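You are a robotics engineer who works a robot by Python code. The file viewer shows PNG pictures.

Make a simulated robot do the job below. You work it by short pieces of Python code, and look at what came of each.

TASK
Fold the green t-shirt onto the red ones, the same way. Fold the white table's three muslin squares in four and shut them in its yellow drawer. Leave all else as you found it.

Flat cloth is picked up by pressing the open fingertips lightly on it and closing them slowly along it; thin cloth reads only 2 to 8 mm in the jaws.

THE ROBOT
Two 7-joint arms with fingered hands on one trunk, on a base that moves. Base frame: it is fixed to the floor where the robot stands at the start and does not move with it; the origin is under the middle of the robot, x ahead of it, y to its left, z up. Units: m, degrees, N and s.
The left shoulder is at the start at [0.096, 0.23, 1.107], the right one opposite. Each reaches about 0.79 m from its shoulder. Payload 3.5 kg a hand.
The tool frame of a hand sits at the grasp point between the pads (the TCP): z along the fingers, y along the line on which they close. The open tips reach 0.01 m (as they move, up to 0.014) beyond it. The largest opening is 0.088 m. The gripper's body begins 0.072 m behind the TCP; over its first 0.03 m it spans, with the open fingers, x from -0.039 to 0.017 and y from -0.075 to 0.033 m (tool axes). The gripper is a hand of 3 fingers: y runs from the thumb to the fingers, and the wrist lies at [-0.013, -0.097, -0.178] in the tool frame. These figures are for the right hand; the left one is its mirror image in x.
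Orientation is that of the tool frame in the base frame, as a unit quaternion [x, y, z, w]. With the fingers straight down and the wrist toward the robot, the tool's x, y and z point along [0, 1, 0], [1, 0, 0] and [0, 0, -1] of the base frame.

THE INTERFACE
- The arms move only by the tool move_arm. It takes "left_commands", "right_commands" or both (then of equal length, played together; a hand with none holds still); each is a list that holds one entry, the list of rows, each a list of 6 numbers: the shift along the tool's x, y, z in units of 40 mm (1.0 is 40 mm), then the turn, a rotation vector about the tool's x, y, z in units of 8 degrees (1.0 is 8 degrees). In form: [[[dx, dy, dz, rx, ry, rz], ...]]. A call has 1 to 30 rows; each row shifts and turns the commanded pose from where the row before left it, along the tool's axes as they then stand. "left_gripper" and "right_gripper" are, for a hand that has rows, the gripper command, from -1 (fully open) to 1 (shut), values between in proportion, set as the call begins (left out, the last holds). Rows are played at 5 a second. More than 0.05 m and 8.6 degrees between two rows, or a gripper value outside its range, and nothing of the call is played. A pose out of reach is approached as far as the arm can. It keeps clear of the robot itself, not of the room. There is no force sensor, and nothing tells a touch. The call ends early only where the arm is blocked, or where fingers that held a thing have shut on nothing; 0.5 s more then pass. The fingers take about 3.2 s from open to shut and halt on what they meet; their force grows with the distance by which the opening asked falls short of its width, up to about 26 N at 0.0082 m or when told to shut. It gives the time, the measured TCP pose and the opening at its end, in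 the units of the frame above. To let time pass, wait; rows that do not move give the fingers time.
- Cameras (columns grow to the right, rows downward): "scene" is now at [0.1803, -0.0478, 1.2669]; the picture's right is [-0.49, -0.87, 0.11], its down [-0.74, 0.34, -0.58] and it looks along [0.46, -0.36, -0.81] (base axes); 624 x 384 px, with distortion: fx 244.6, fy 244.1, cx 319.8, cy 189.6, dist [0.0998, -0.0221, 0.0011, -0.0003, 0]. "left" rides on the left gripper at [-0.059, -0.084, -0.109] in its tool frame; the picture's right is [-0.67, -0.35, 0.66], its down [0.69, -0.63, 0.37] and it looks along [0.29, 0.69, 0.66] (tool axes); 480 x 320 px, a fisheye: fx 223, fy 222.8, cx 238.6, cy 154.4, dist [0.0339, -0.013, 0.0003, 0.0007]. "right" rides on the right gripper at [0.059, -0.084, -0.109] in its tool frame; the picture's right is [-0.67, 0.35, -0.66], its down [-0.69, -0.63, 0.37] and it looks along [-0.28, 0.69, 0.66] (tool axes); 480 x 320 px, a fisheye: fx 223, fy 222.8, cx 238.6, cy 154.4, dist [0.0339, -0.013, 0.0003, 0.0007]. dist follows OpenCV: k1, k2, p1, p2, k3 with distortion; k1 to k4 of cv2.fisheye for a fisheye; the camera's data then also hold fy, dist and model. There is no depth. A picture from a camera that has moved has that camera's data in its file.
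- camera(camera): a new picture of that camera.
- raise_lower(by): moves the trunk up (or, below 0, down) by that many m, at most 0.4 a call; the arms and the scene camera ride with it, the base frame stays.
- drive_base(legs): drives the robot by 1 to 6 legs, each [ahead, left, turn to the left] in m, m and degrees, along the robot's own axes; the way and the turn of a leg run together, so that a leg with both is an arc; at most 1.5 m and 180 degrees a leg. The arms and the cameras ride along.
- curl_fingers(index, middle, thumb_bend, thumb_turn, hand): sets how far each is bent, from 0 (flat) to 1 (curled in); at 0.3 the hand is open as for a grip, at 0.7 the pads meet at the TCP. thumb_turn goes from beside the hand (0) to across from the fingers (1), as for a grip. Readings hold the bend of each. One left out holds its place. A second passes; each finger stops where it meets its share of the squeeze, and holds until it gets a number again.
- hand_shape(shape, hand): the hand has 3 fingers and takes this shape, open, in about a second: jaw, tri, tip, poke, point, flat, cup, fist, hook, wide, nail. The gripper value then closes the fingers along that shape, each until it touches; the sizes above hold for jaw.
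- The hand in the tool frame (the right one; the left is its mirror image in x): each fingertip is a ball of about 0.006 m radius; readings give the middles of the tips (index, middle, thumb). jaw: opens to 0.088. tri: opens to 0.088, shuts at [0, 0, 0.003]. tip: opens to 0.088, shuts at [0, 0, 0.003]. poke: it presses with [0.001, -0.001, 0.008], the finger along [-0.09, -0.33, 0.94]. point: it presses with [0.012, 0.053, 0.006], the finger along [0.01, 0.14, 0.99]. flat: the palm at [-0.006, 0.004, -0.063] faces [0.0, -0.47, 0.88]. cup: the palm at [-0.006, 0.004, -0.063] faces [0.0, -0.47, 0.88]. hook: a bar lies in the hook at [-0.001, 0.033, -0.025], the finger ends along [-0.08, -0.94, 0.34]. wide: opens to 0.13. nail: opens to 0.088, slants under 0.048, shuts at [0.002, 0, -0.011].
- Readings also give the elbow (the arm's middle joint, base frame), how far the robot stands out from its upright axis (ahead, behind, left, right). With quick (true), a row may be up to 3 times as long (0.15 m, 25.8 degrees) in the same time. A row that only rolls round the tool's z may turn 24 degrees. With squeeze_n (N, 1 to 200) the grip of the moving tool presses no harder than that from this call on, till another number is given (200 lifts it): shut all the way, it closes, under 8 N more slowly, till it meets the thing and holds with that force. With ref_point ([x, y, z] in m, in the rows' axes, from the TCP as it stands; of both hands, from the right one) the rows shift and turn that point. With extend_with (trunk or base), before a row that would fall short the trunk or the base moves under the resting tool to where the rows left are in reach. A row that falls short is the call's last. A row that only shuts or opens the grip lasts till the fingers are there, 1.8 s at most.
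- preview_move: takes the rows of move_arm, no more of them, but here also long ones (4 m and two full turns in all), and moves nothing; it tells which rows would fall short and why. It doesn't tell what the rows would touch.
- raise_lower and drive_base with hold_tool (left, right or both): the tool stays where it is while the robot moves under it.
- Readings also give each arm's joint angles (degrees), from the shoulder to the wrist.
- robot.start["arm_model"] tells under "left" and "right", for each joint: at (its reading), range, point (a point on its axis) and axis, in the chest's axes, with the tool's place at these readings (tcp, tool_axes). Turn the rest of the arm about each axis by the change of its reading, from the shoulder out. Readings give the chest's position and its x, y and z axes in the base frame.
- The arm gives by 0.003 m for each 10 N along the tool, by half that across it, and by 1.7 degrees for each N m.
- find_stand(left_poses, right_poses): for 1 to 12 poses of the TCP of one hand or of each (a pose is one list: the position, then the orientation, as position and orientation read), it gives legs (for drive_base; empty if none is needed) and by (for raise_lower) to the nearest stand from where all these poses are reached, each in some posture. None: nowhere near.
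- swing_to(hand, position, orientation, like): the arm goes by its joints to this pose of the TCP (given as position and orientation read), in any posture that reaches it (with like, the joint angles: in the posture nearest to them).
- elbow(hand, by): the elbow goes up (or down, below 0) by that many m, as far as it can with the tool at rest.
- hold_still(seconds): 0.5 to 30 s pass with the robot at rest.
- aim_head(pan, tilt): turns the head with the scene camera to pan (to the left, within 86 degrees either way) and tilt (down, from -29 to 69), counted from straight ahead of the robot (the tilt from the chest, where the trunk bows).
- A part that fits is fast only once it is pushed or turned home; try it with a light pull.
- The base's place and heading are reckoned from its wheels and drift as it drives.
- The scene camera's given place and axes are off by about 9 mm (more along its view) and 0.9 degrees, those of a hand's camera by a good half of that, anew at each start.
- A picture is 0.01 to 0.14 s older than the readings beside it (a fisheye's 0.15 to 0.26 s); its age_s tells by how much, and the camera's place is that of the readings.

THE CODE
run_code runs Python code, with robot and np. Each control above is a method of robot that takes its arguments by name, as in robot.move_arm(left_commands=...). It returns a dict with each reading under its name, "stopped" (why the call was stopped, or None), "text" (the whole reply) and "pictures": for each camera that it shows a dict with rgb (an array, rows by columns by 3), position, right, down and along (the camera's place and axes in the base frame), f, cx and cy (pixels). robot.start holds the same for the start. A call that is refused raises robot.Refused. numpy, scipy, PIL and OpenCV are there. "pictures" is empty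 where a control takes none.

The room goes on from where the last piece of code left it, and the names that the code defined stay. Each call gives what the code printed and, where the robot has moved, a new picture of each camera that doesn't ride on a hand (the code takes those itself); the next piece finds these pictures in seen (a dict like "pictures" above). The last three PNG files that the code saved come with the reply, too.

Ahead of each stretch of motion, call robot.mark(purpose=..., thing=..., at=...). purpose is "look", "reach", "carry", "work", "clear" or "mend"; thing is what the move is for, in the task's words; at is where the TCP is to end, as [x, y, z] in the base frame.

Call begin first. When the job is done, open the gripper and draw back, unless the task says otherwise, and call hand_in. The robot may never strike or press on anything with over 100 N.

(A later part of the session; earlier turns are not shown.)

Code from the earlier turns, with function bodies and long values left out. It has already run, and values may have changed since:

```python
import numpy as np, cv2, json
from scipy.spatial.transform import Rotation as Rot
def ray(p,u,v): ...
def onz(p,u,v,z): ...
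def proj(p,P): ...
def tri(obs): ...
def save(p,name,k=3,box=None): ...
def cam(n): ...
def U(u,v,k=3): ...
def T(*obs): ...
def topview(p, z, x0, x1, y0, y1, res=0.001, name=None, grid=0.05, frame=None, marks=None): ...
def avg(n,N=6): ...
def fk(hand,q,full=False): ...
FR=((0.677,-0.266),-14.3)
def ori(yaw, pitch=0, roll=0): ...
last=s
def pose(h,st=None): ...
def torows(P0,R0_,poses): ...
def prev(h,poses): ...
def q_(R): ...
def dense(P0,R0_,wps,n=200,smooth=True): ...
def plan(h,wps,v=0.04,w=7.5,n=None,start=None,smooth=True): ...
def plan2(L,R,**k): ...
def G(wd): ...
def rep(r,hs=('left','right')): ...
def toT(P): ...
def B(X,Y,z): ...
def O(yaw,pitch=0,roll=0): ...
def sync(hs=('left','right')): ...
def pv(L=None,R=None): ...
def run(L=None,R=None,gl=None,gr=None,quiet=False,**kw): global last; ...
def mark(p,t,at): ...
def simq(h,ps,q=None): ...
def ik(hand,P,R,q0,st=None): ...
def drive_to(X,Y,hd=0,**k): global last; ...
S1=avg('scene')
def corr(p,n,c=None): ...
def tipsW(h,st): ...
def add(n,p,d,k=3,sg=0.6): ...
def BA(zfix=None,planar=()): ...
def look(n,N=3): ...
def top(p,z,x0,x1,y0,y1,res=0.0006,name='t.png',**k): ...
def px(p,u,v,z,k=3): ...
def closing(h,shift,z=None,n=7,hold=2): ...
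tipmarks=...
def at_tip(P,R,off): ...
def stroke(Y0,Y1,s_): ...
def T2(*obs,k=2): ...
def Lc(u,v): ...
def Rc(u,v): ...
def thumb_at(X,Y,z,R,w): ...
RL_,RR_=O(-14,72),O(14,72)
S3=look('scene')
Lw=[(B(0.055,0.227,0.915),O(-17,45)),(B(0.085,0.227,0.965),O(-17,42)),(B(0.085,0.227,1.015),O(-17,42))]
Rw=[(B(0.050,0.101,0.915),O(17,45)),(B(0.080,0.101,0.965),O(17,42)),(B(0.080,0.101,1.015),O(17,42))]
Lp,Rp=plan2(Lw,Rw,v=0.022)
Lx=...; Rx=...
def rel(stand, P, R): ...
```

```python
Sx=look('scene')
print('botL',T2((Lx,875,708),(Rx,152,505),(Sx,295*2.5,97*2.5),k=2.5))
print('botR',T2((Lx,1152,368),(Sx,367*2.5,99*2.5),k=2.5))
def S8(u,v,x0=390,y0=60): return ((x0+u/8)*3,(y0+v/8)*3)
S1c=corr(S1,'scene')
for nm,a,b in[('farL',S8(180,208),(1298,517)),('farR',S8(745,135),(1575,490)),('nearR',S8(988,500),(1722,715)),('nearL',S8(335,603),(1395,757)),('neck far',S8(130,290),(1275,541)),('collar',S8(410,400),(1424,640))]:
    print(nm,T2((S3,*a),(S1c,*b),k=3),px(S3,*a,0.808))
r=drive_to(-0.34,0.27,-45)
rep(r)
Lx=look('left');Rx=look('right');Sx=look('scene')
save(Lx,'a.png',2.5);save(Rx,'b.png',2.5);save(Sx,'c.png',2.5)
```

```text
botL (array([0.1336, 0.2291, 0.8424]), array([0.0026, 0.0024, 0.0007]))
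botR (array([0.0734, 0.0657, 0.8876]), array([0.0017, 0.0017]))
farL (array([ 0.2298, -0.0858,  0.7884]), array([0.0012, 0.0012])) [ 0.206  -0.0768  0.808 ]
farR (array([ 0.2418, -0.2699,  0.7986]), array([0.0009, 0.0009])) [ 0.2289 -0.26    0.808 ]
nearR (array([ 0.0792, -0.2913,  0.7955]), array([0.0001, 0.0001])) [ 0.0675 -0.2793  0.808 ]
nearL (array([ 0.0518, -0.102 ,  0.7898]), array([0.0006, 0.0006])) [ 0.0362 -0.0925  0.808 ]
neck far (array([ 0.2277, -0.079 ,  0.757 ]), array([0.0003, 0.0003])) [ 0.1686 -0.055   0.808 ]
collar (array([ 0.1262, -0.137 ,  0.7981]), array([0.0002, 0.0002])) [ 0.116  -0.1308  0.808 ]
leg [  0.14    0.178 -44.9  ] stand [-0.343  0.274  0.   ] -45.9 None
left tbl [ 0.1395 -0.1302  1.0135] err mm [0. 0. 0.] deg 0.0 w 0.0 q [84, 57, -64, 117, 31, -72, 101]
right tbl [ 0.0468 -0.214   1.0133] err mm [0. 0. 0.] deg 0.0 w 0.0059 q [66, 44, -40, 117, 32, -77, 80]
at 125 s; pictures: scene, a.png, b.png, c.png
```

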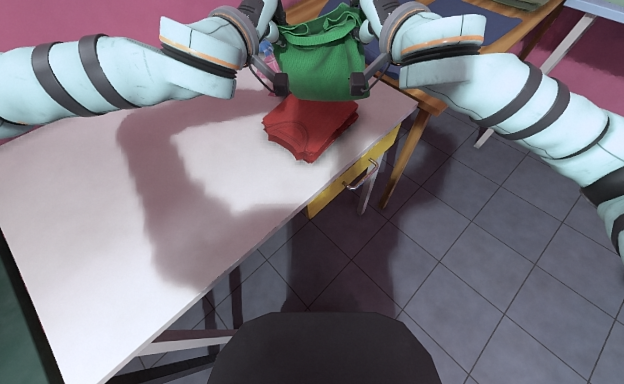

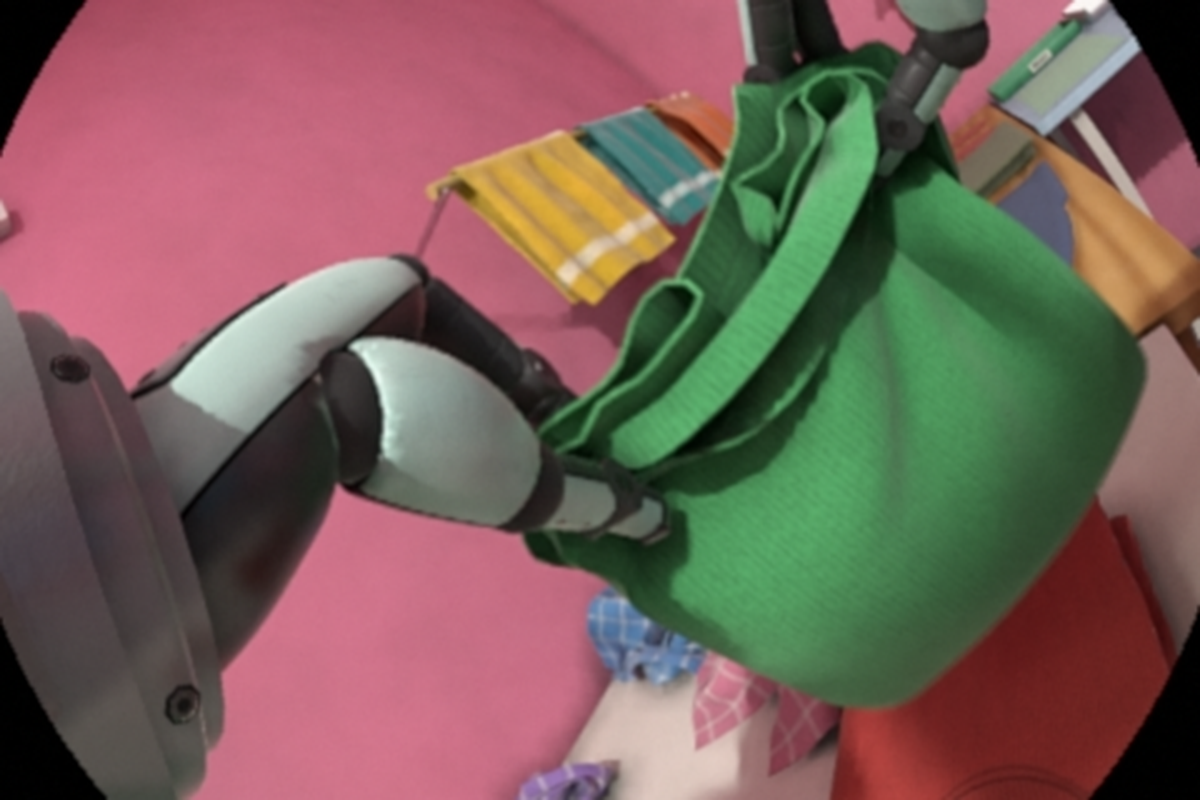

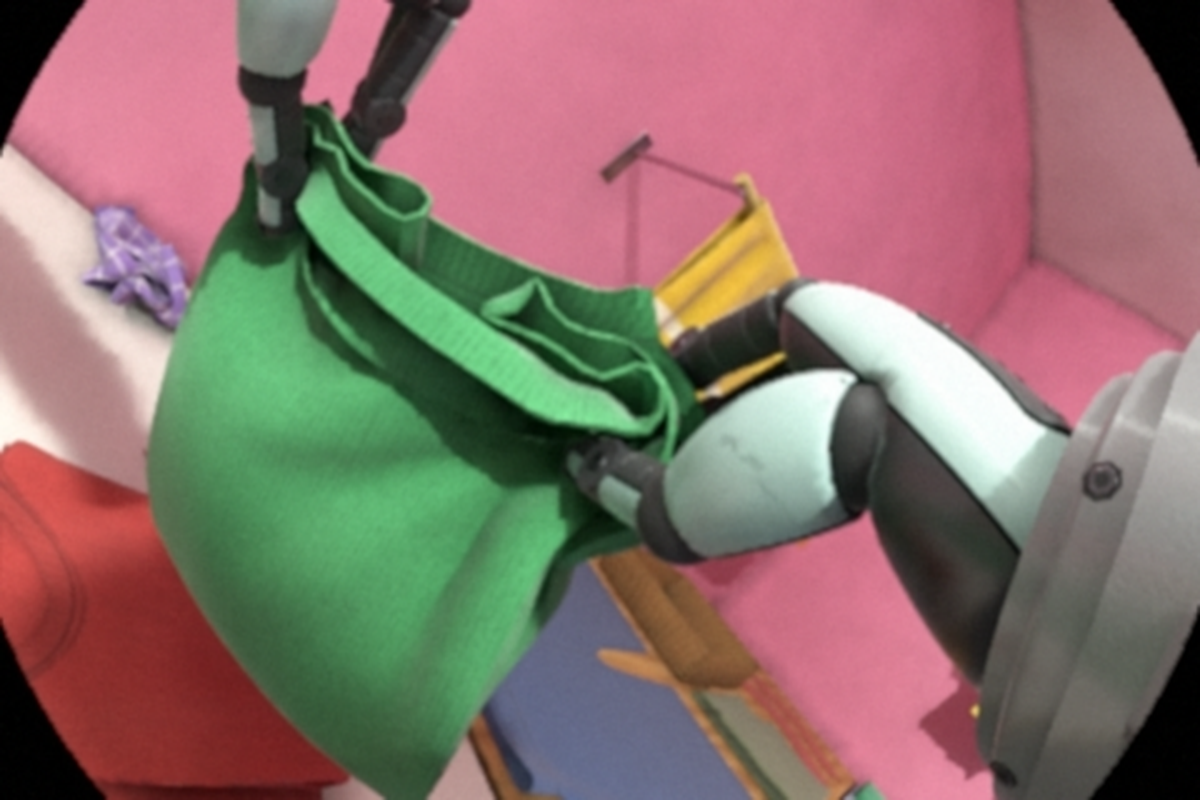

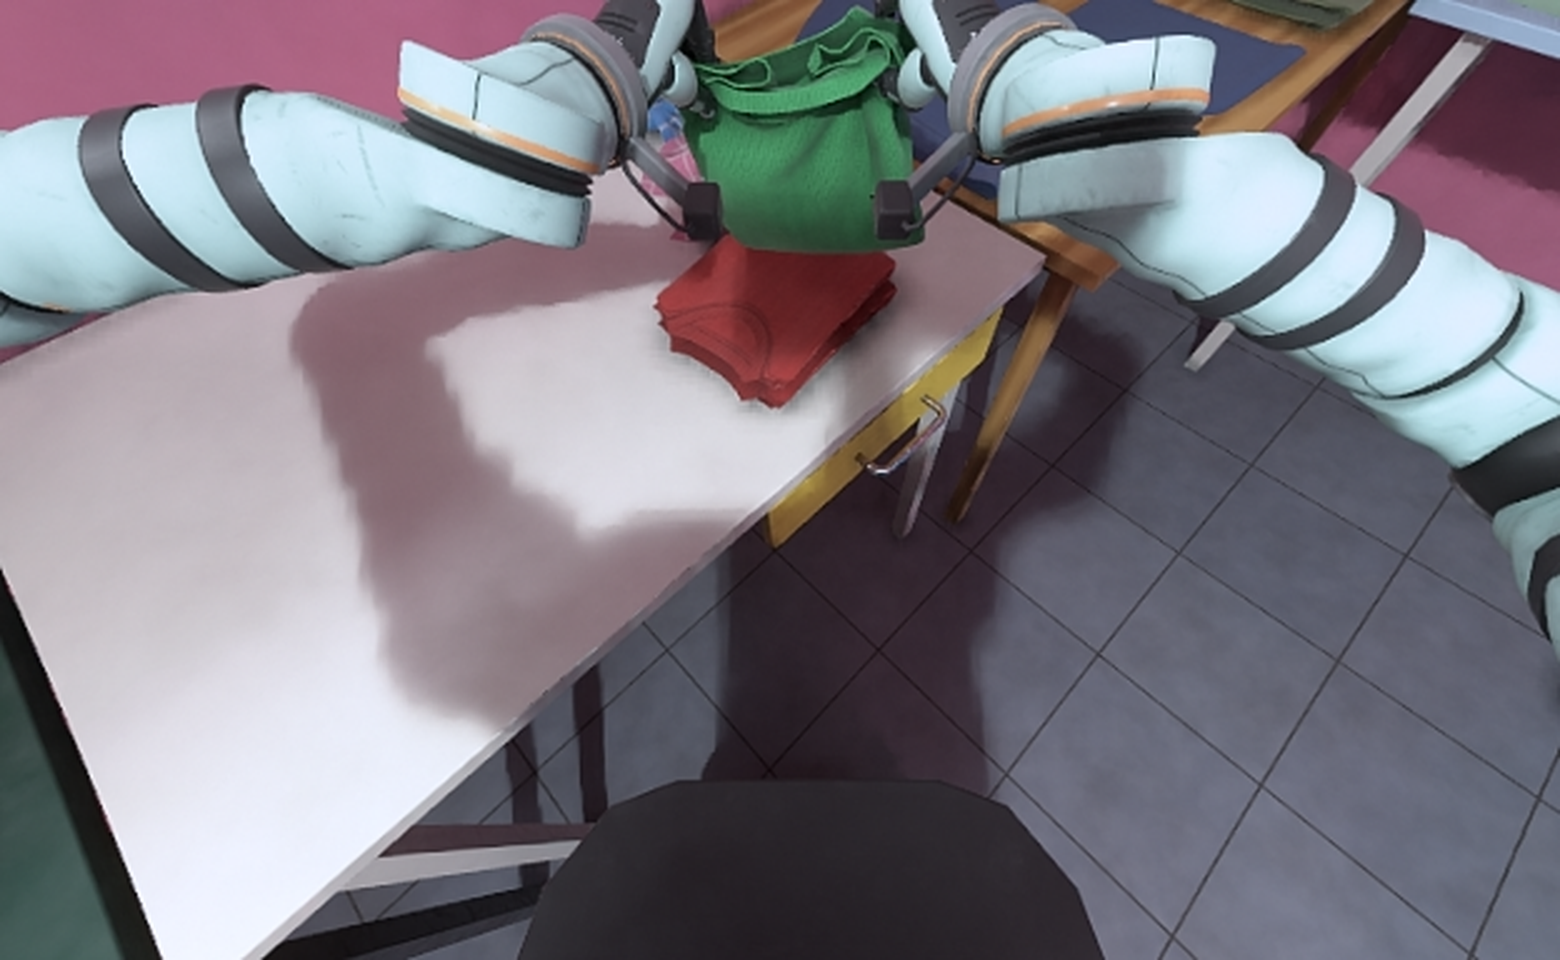

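```python
top(Sx,0.795,-0.05,0.32,-0.35,0.05,res=0.0005,name='a.png',grid=0.02);
top(Rx,0.795,-0.05,0.32,-0.35,0.05,res=0.0005,name='b.png',grid=0.02);
top(S3,0.795,-0.05,0.32,-0.35,0.05,res=0.0005,name='c.png',grid=0.02);
print('collar',T2((Sx,758,322),(Rx,45,525),k=2.5))
print('farL',T2((Sx,661,291),(Rx,18,442),k=2.5))
```

```text
collar (array([ 0.0931, -0.1055,  0.859 ]), array([0.0163, 0.0163]))
farL (array([ 0.2093, -0.0872,  0.8046]), array([0.0029, 0.0029]))
at 125 s; pictures: a.png, b.png, c.png
```

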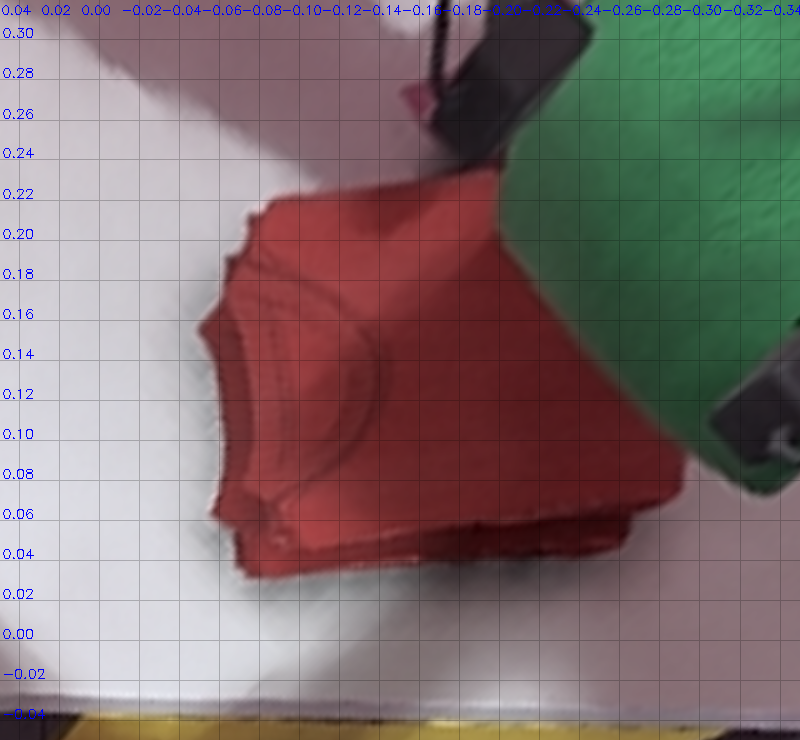

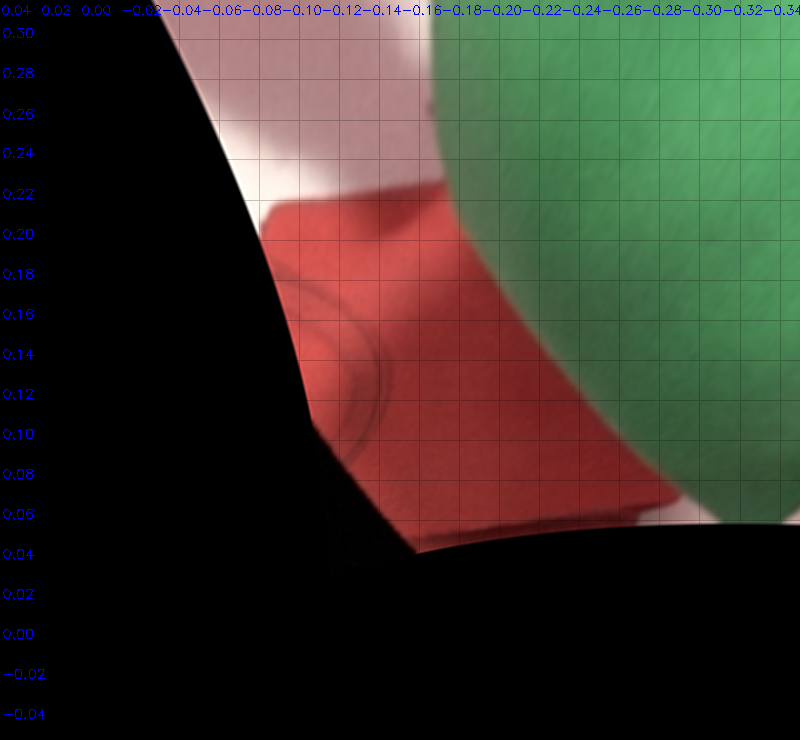

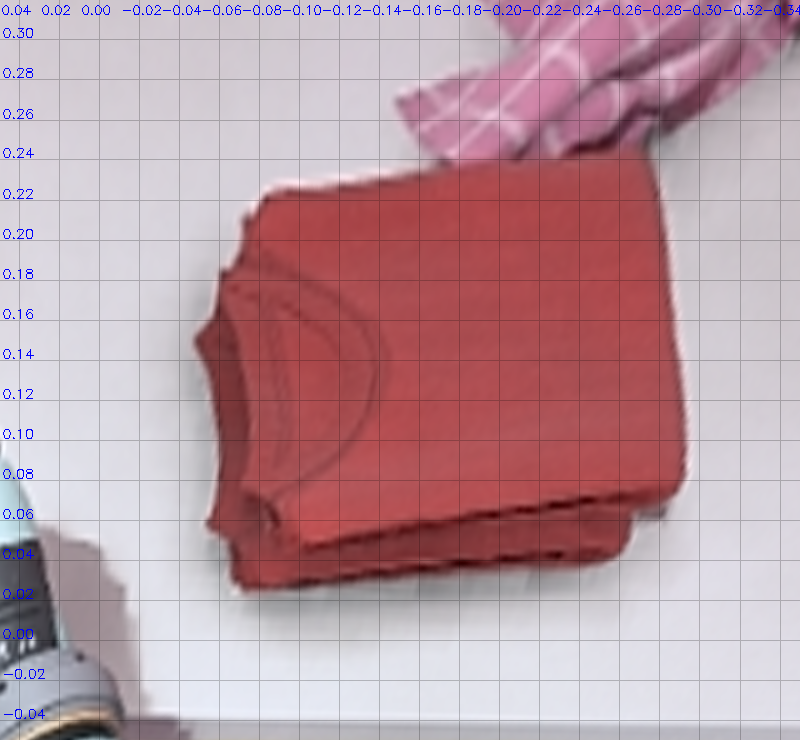

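```python
u_=np.array([np.cos(np.radians(-83.2)),np.sin(np.radians(-83.2))])
C0=np.array([0.135,-0.107])
def pair(c,z,hd,pitch,sep=0.124,toe=17):
    v=np.array([-np.sin(np.radians(hd)),np.cos(np.radians(hd))])
    a=np.array(c)+v*sep/2;b=np.array(c)-v*sep/2
    return (B(a[0],a[1],z),O(hd-toe,pitch)),(B(b[0],b[1],z),O(hd+toe,pitch))
W=[pair(C0+0.15*u_,0.995,-78,48),pair(C0+0.14*u_,0.958,-81,50),pair(C0+0.088*u_,0.925,-81,53),pair(C0+0.042*u_,0.885,-81,56,toe=16),pair(C0+0.014*u_,0.85,-81,58,toe=15)]
Lp,Rp=plan2([w[0] for w in W],[w[1] for w in W],v=0.018,w=5)
print(len(Lp))
if pv(Lp,Rp):
    run(Lp,Rp)
    Lx=look('left');Rx=look('right');Sx=look('scene')
    save(Lx,'a.png',2.5);save(Rx,'b.png',2.5);top(Sx,0.815,-0.05,0.32,-0.35,0.05,res=0.0005,name='c.png',grid=0.02,marks=[(0.22,-0.087),(0.242,-0.275),(0.07,-0.292),(0.047,-0.10)])
```

```text
21
every row is in reach
left tbl [ 0.198  -0.1106  0.8504] err mm [0.2 0.5 0.4] deg 0.2 w 0.0 q [51, 49, -49, 80, 11, 26, 37]
right tbl [ 0.0756 -0.1292  0.8507] err mm [0.5 1.3 0.7] deg 0.3 w 0.0085 q [53, 4, -59, 83, -21, -115, 121]
at 130 s; pictures: scene, a.png, b.png, c.png
```

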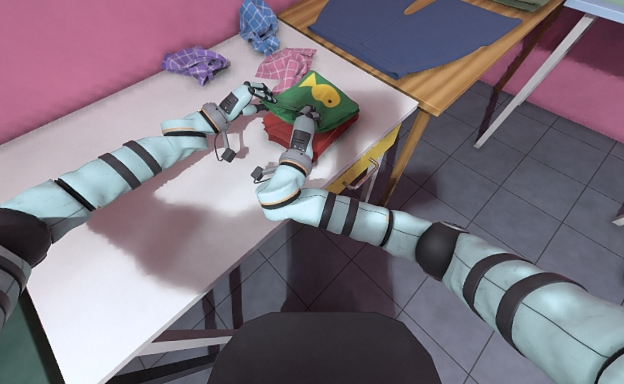

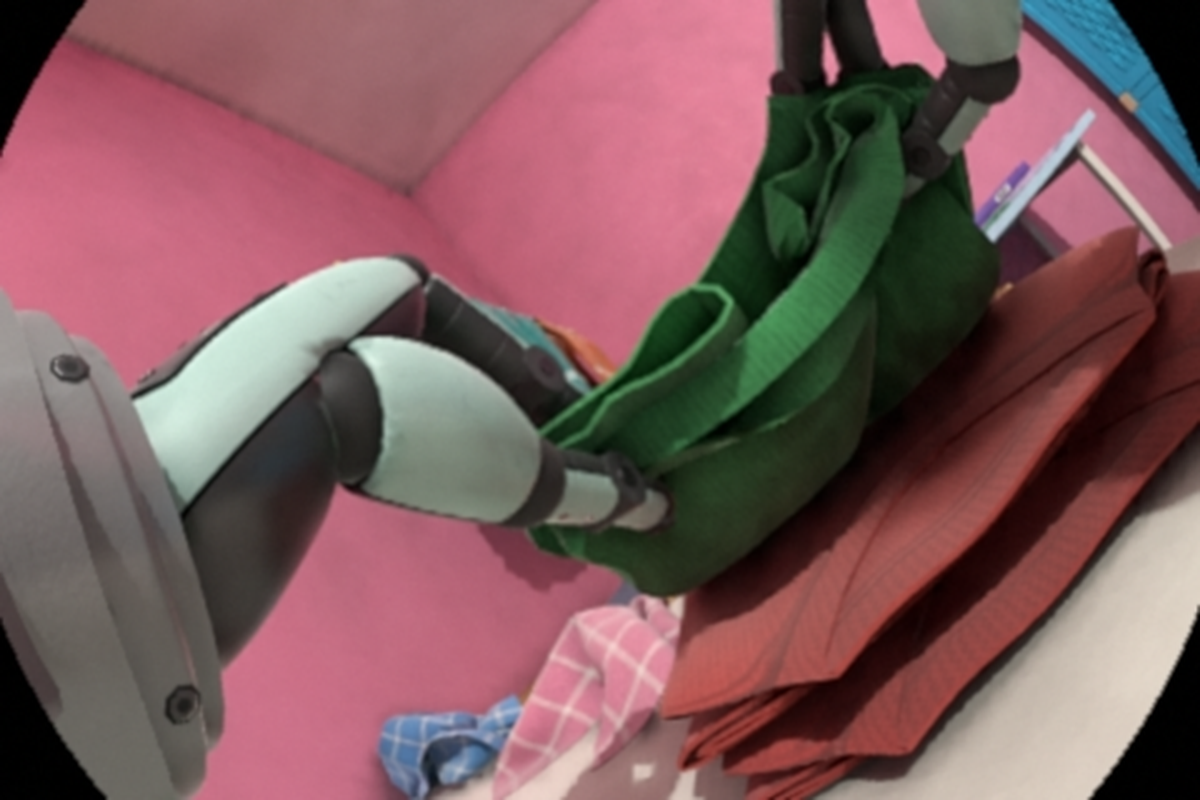

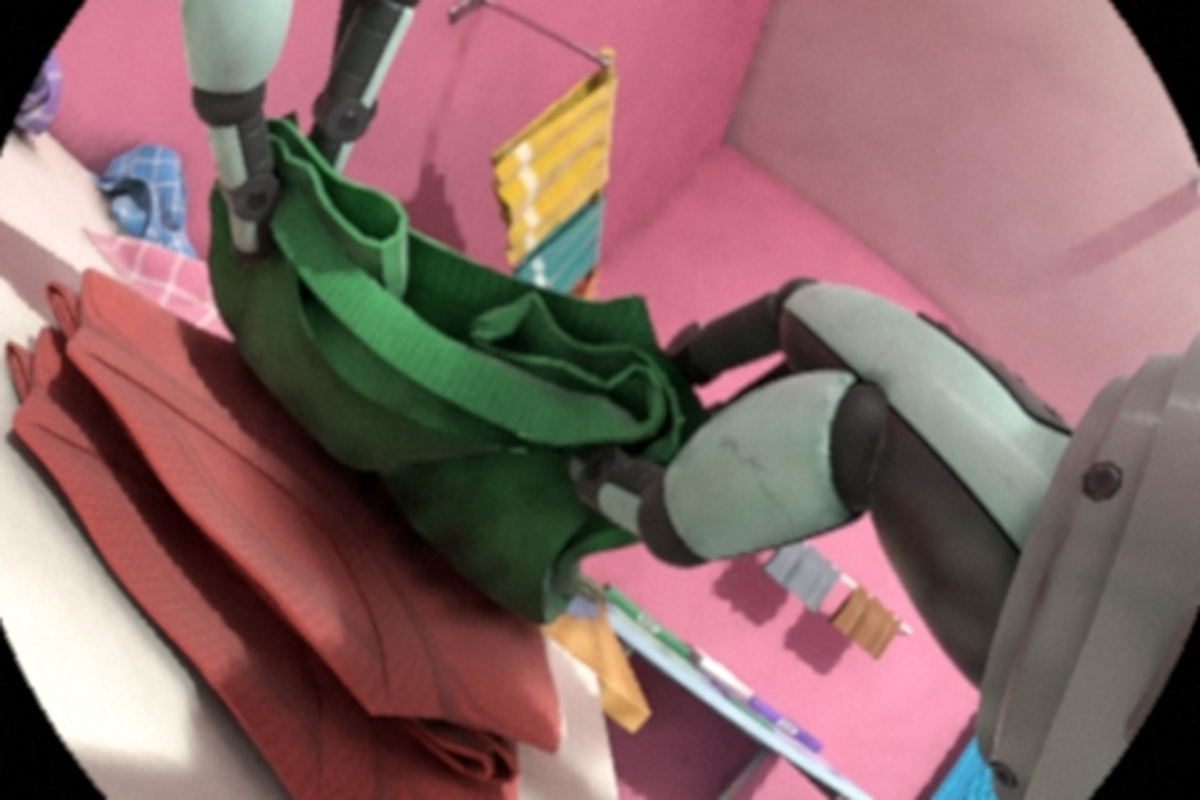

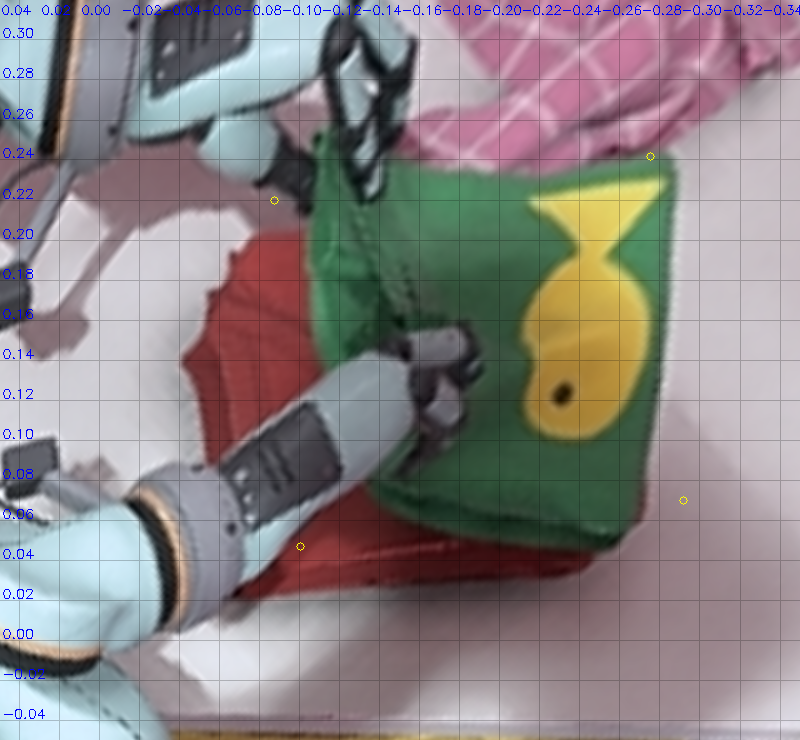

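```python
mark('mend','green t-shirt',B(0.2,-0.11,0.85))
dX=np.array([0.007,0.0])
W=[pair(C0+0.07*u_,0.925,-79,54),pair(C0+0.125*u_+dX,0.985,-70,50),pair(C0+0.155*u_+dX,0.99,-66,48)]
Lp,Rp=plan2([w[0] for w in W],[w[1] for w in W],v=0.022,w=5)
Lp+=[Lp[-1]];Rp+=[Rp[-1]]
W=[pair(C0+0.152*u_+dX,0.958,-66,50),pair(C0+0.098*u_+dX,0.925,-72,53),pair(C0+0.048*u_+dX*.6,0.885,-77,56,toe=16),pair(C0+0.016*u_+dX*.4,0.85,-80,58,toe=15)]
a=plan('left',[w[0] for w in W],v=0.016,w=5,start=Lp[-1]);b=plan('right',[w[1] for w in W],n=len(a),start=Rp[-1])
Lp+=a;Rp+=b
print(len(Lp))
if pv(Lp,Rp):
    run(Lp,Rp)
    Lx=look('left');Rx=look('right');Sx=look('scene')
    save(Sx,'a.png',8,(240,40,380,180));save(Rx,'b.png',2.5);top(Sx,0.815,-0.05,0.32,-0.35,0.05,res=0.0005,name='c.png',grid=0.02,marks=[(0.22,-0.087),(0.242,-0.275),(0.07,-0.292),(0.047,-0.10)])
```

```text
25
every row is in reach
left tbl [ 0.2008 -0.1118  0.8509] err mm [0.2 0.3 0.9] deg 0.2 w 0.0 q [50, 48, -46, 80, 7, 24, 41]
right tbl [ 0.0782 -0.1336  0.8503] err mm [-0.4  0.1  0.3] deg 0.2 w 0.0078 q [52, 4, -58, 83, -24, -111, 119]
at 136 s; pictures: scene, a.png, b.png, c.png
```

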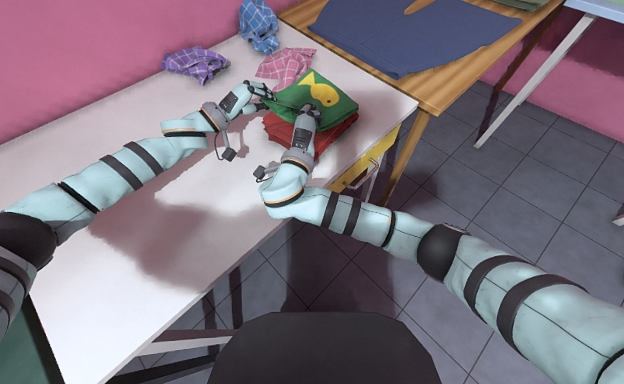

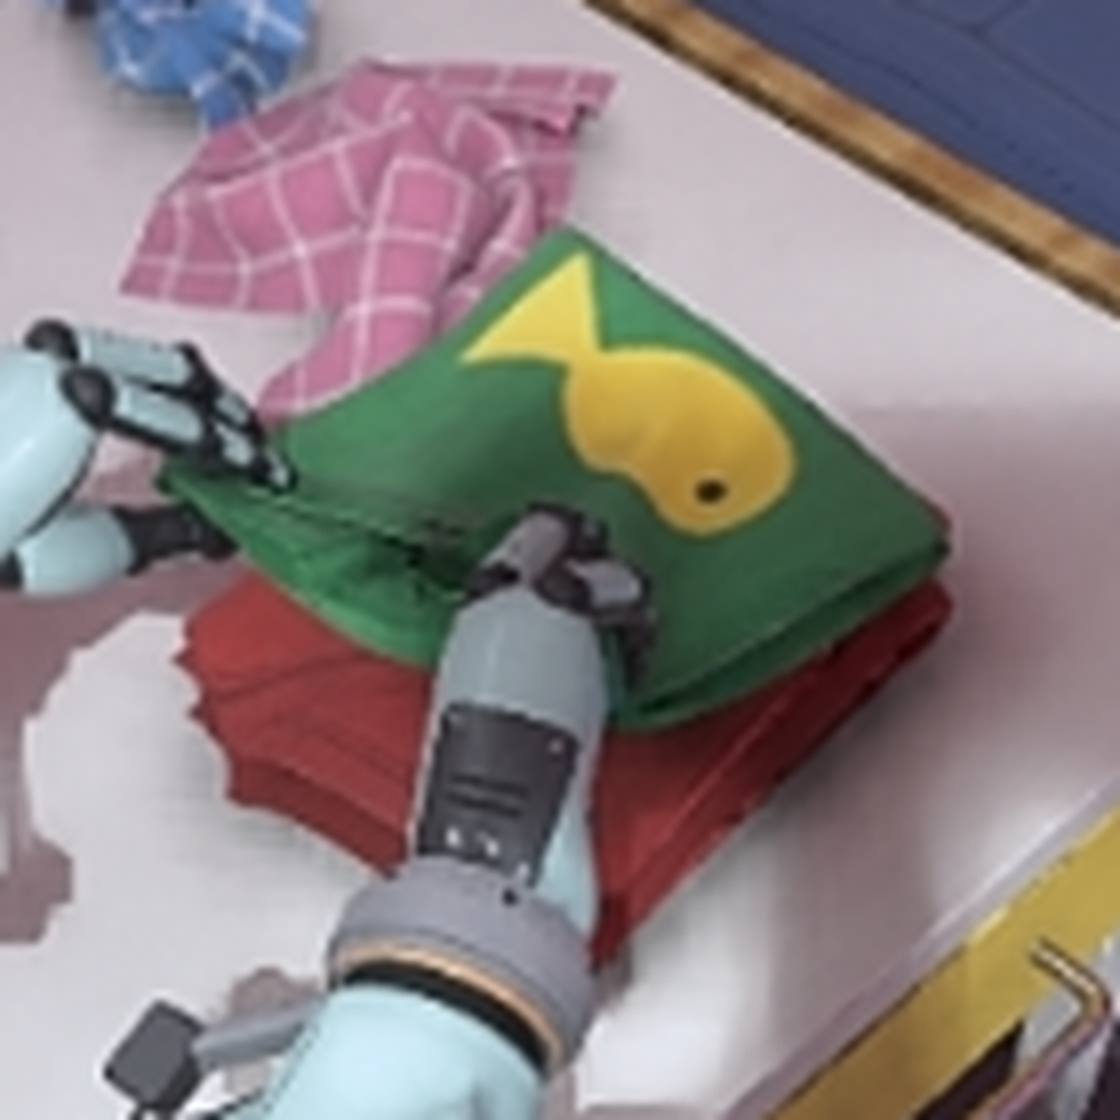

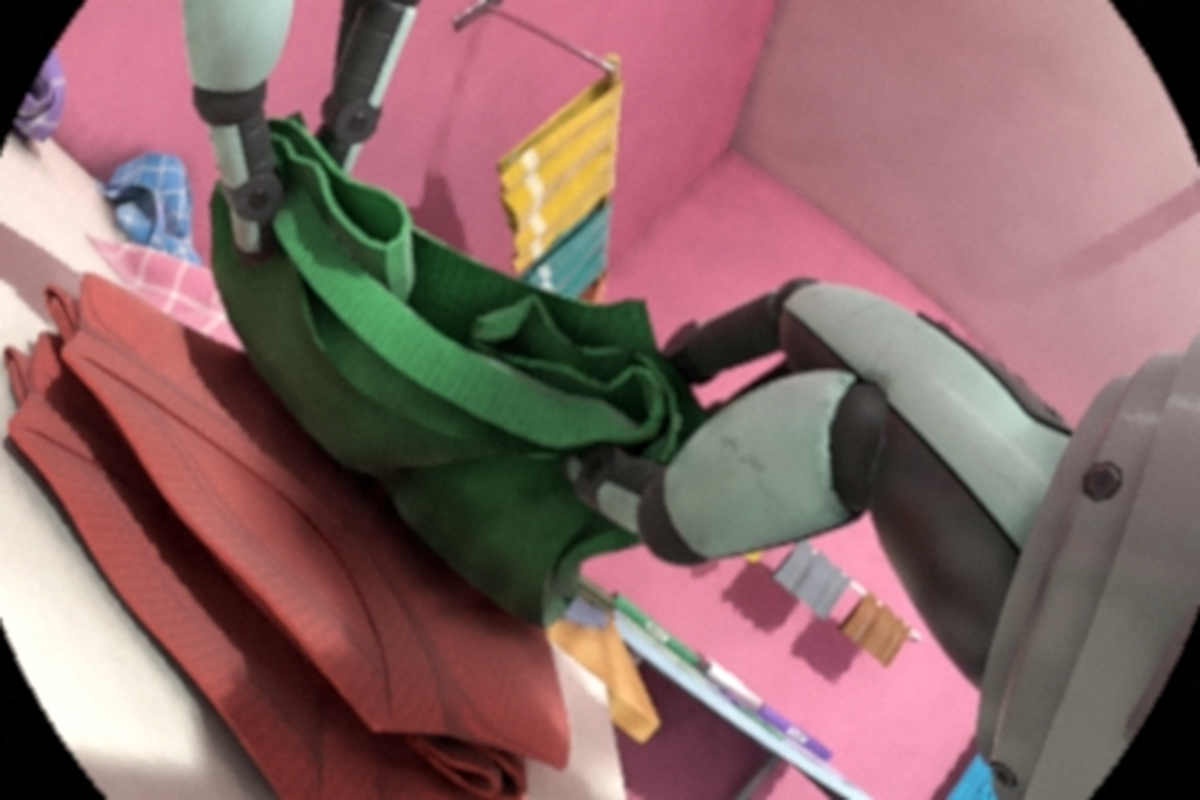

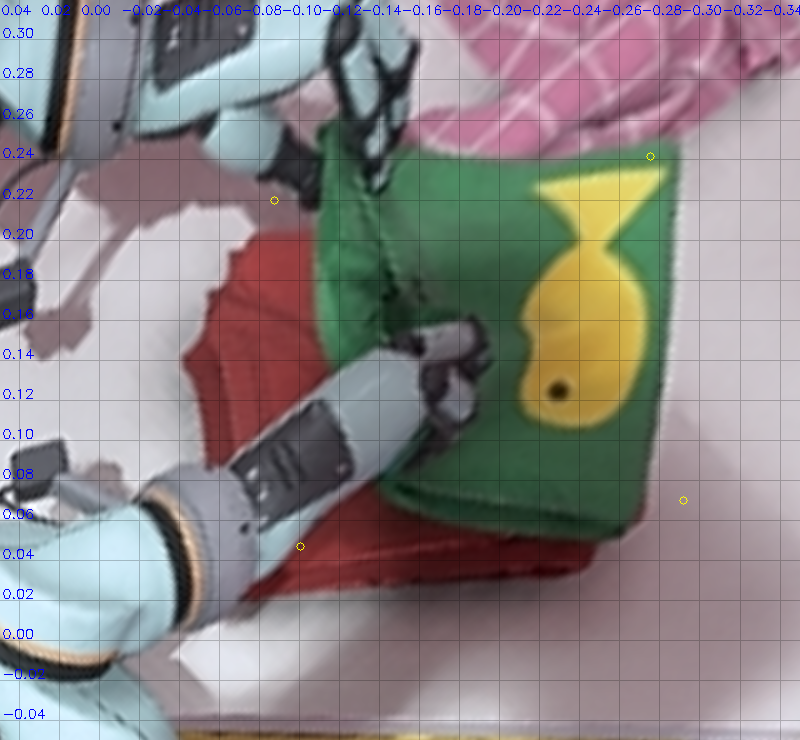

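```python
mark('carry','green t-shirt',B(0.195,-0.095,0.82))
Lw=[(B(0.197,-0.100,0.835),O(-93,59)),(B(0.195,-0.092,0.822),O(-92,60))]
Rw=[(B(0.082,-0.146,0.836),O(-64,59)),(B(0.083,-0.153,0.826),O(-63,60))]
Lp,Rp=plan2(Lw,Rw,v=0.006,w=3)
if pv(Lp,Rp):
    run(Lp,Rp)
    Lx=look('left');Rx=look('right');Sx=look('scene')
    save(Sx,'a.png',8,(240,40,380,180));save(Rx,'b.png',2.5);top(Sx,0.818,-0.05,0.32,-0.35,0.05,res=0.0005,name='c.png',grid=0.02,marks=[(0.22,-0.087),(0.242,-0.275),(0.07,-0.292),(0.047,-0.10)])
```

```text
every row is in reach
left tbl [ 0.1942 -0.0925  0.8234] err mm [-0.9 -0.3  1.4] deg 0.5 w 0.0 q [42, 44, -40, 81, 6, 25, 34]
right tbl [ 0.083  -0.1519  0.8276] err mm [0.3 1.1 1.6] deg 0.3 w 0.0074 q [53, 7, -60, 78, -27, -106, 123]
at 138 s; pictures: scene, a.png, b.png, c.png
```

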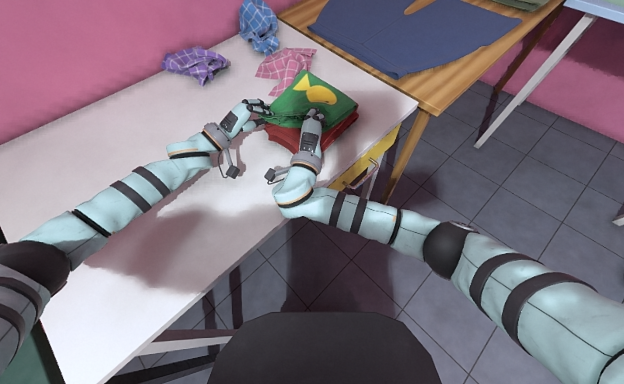

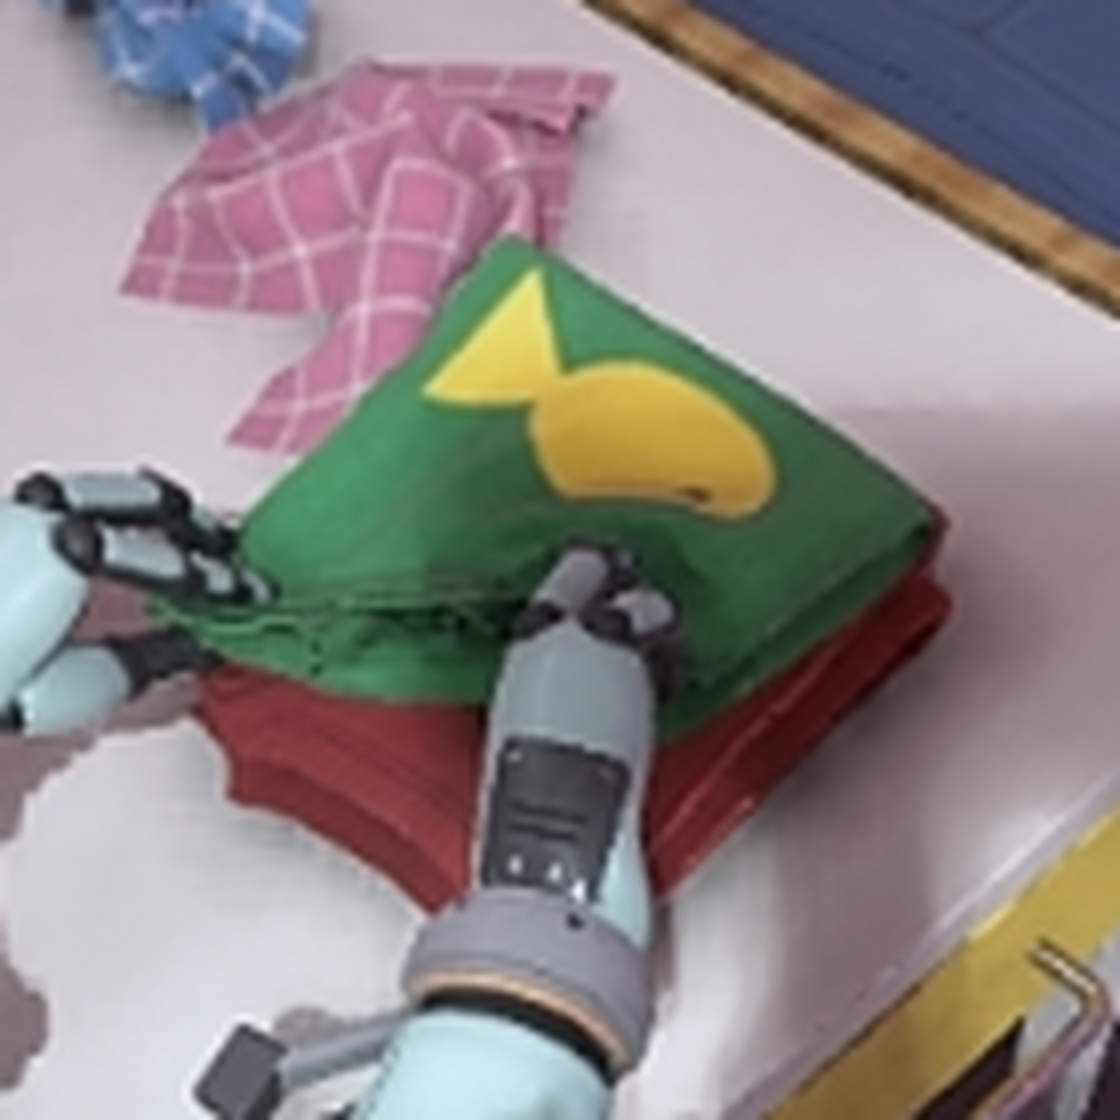

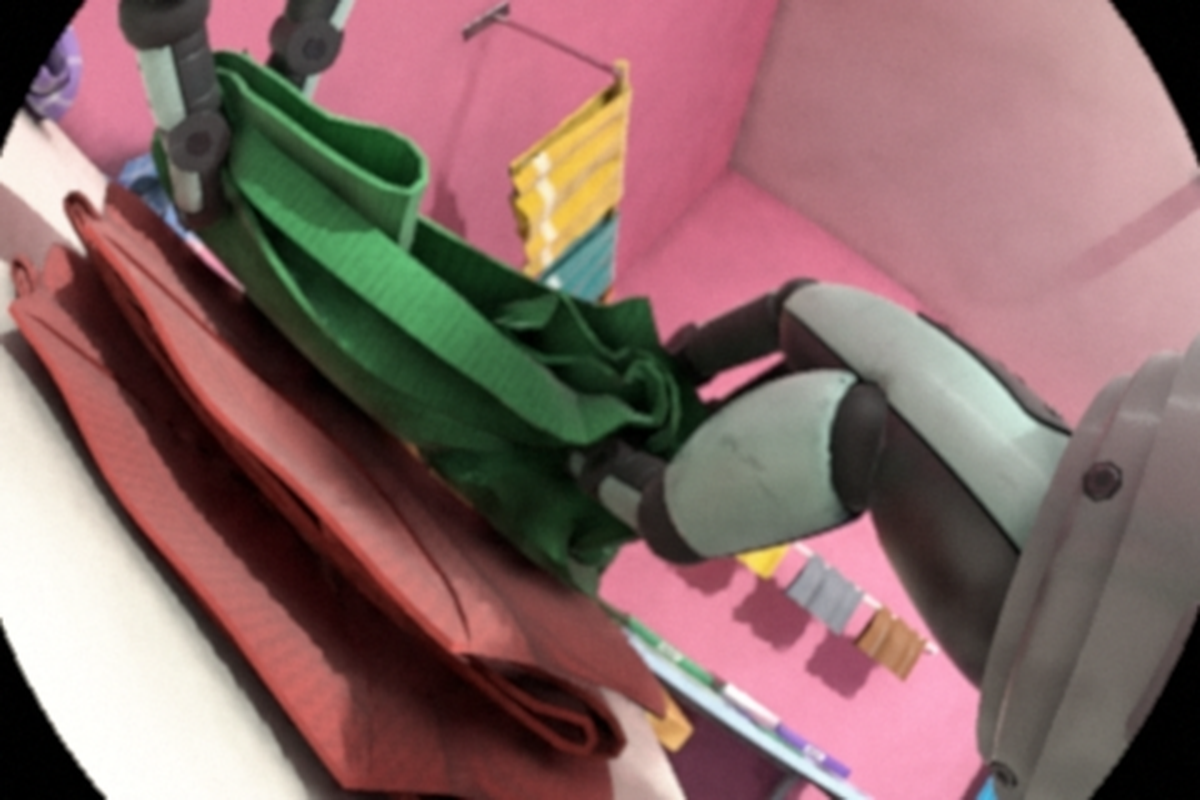

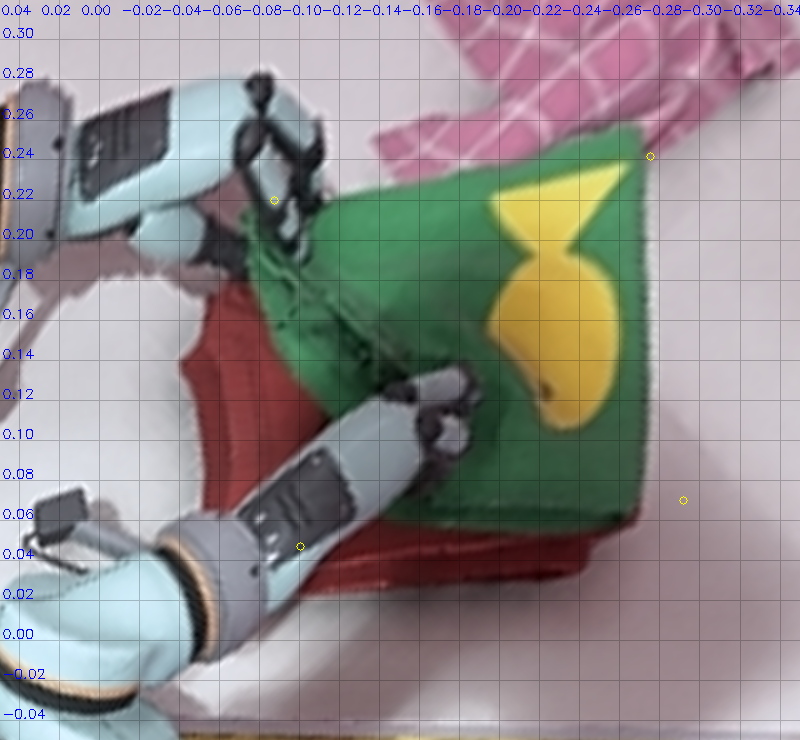

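```python
Lw=[(B(0.196,-0.093,0.821),O(-93,60))]
Rw=[(B(0.074,-0.124,0.823),O(-66,60))]
run(*plan2(Lw,Rw,v=0.008,w=3))
mark('clear','green t-shirt',B(0.195,-0.02,0.83))
Lw=[(B(0.196,-0.088,0.829),O(-93,62))]
Rw=[(B(0.073,-0.118,0.831),O(-66,62))]
Lp=plan('left',Lw,n=6);Rp=plan('right',Rw,n=6)
run(Lp+[Lp[-1]]*2,Rp+[Rp[-1]]*2,gl=G(0.03),gr=G(0.03))
Lx=look('left');Rx=look('right');Sx=look('scene')
save(Sx,'a.png',8,(240,40,380,180));save(Rx,'b.png',2.5);save(Lx,'c.png',2.5)
```

```text
left tbl [ 0.1958 -0.0924  0.8219] err mm [-0.1  0.6  0.9] deg 0.5 w 0.0 q [42, 45, -41, 80, 5, 27, 34]
right tbl [ 0.0737 -0.1243  0.8236] err mm [-0.4 -0.3  0.6] deg 0.4 w 0.0059 q [50, 2, -61, 78, -27, -112, 124]
left tbl [ 0.1968 -0.0874  0.8294] err mm [0.9 0.4 0.4] deg 0.2 w 0.0322 q [41, 45, -40, 81, 6, 28, 33]
right tbl [ 0.0733 -0.1182  0.8315] err mm [ 0.2 -0.2  0.5] deg 0.2 w 0.0296 q [50, 2, -61, 78, -29, -113, 125]
at 142 s; pictures: scene, a.png, b.png, c.png
```

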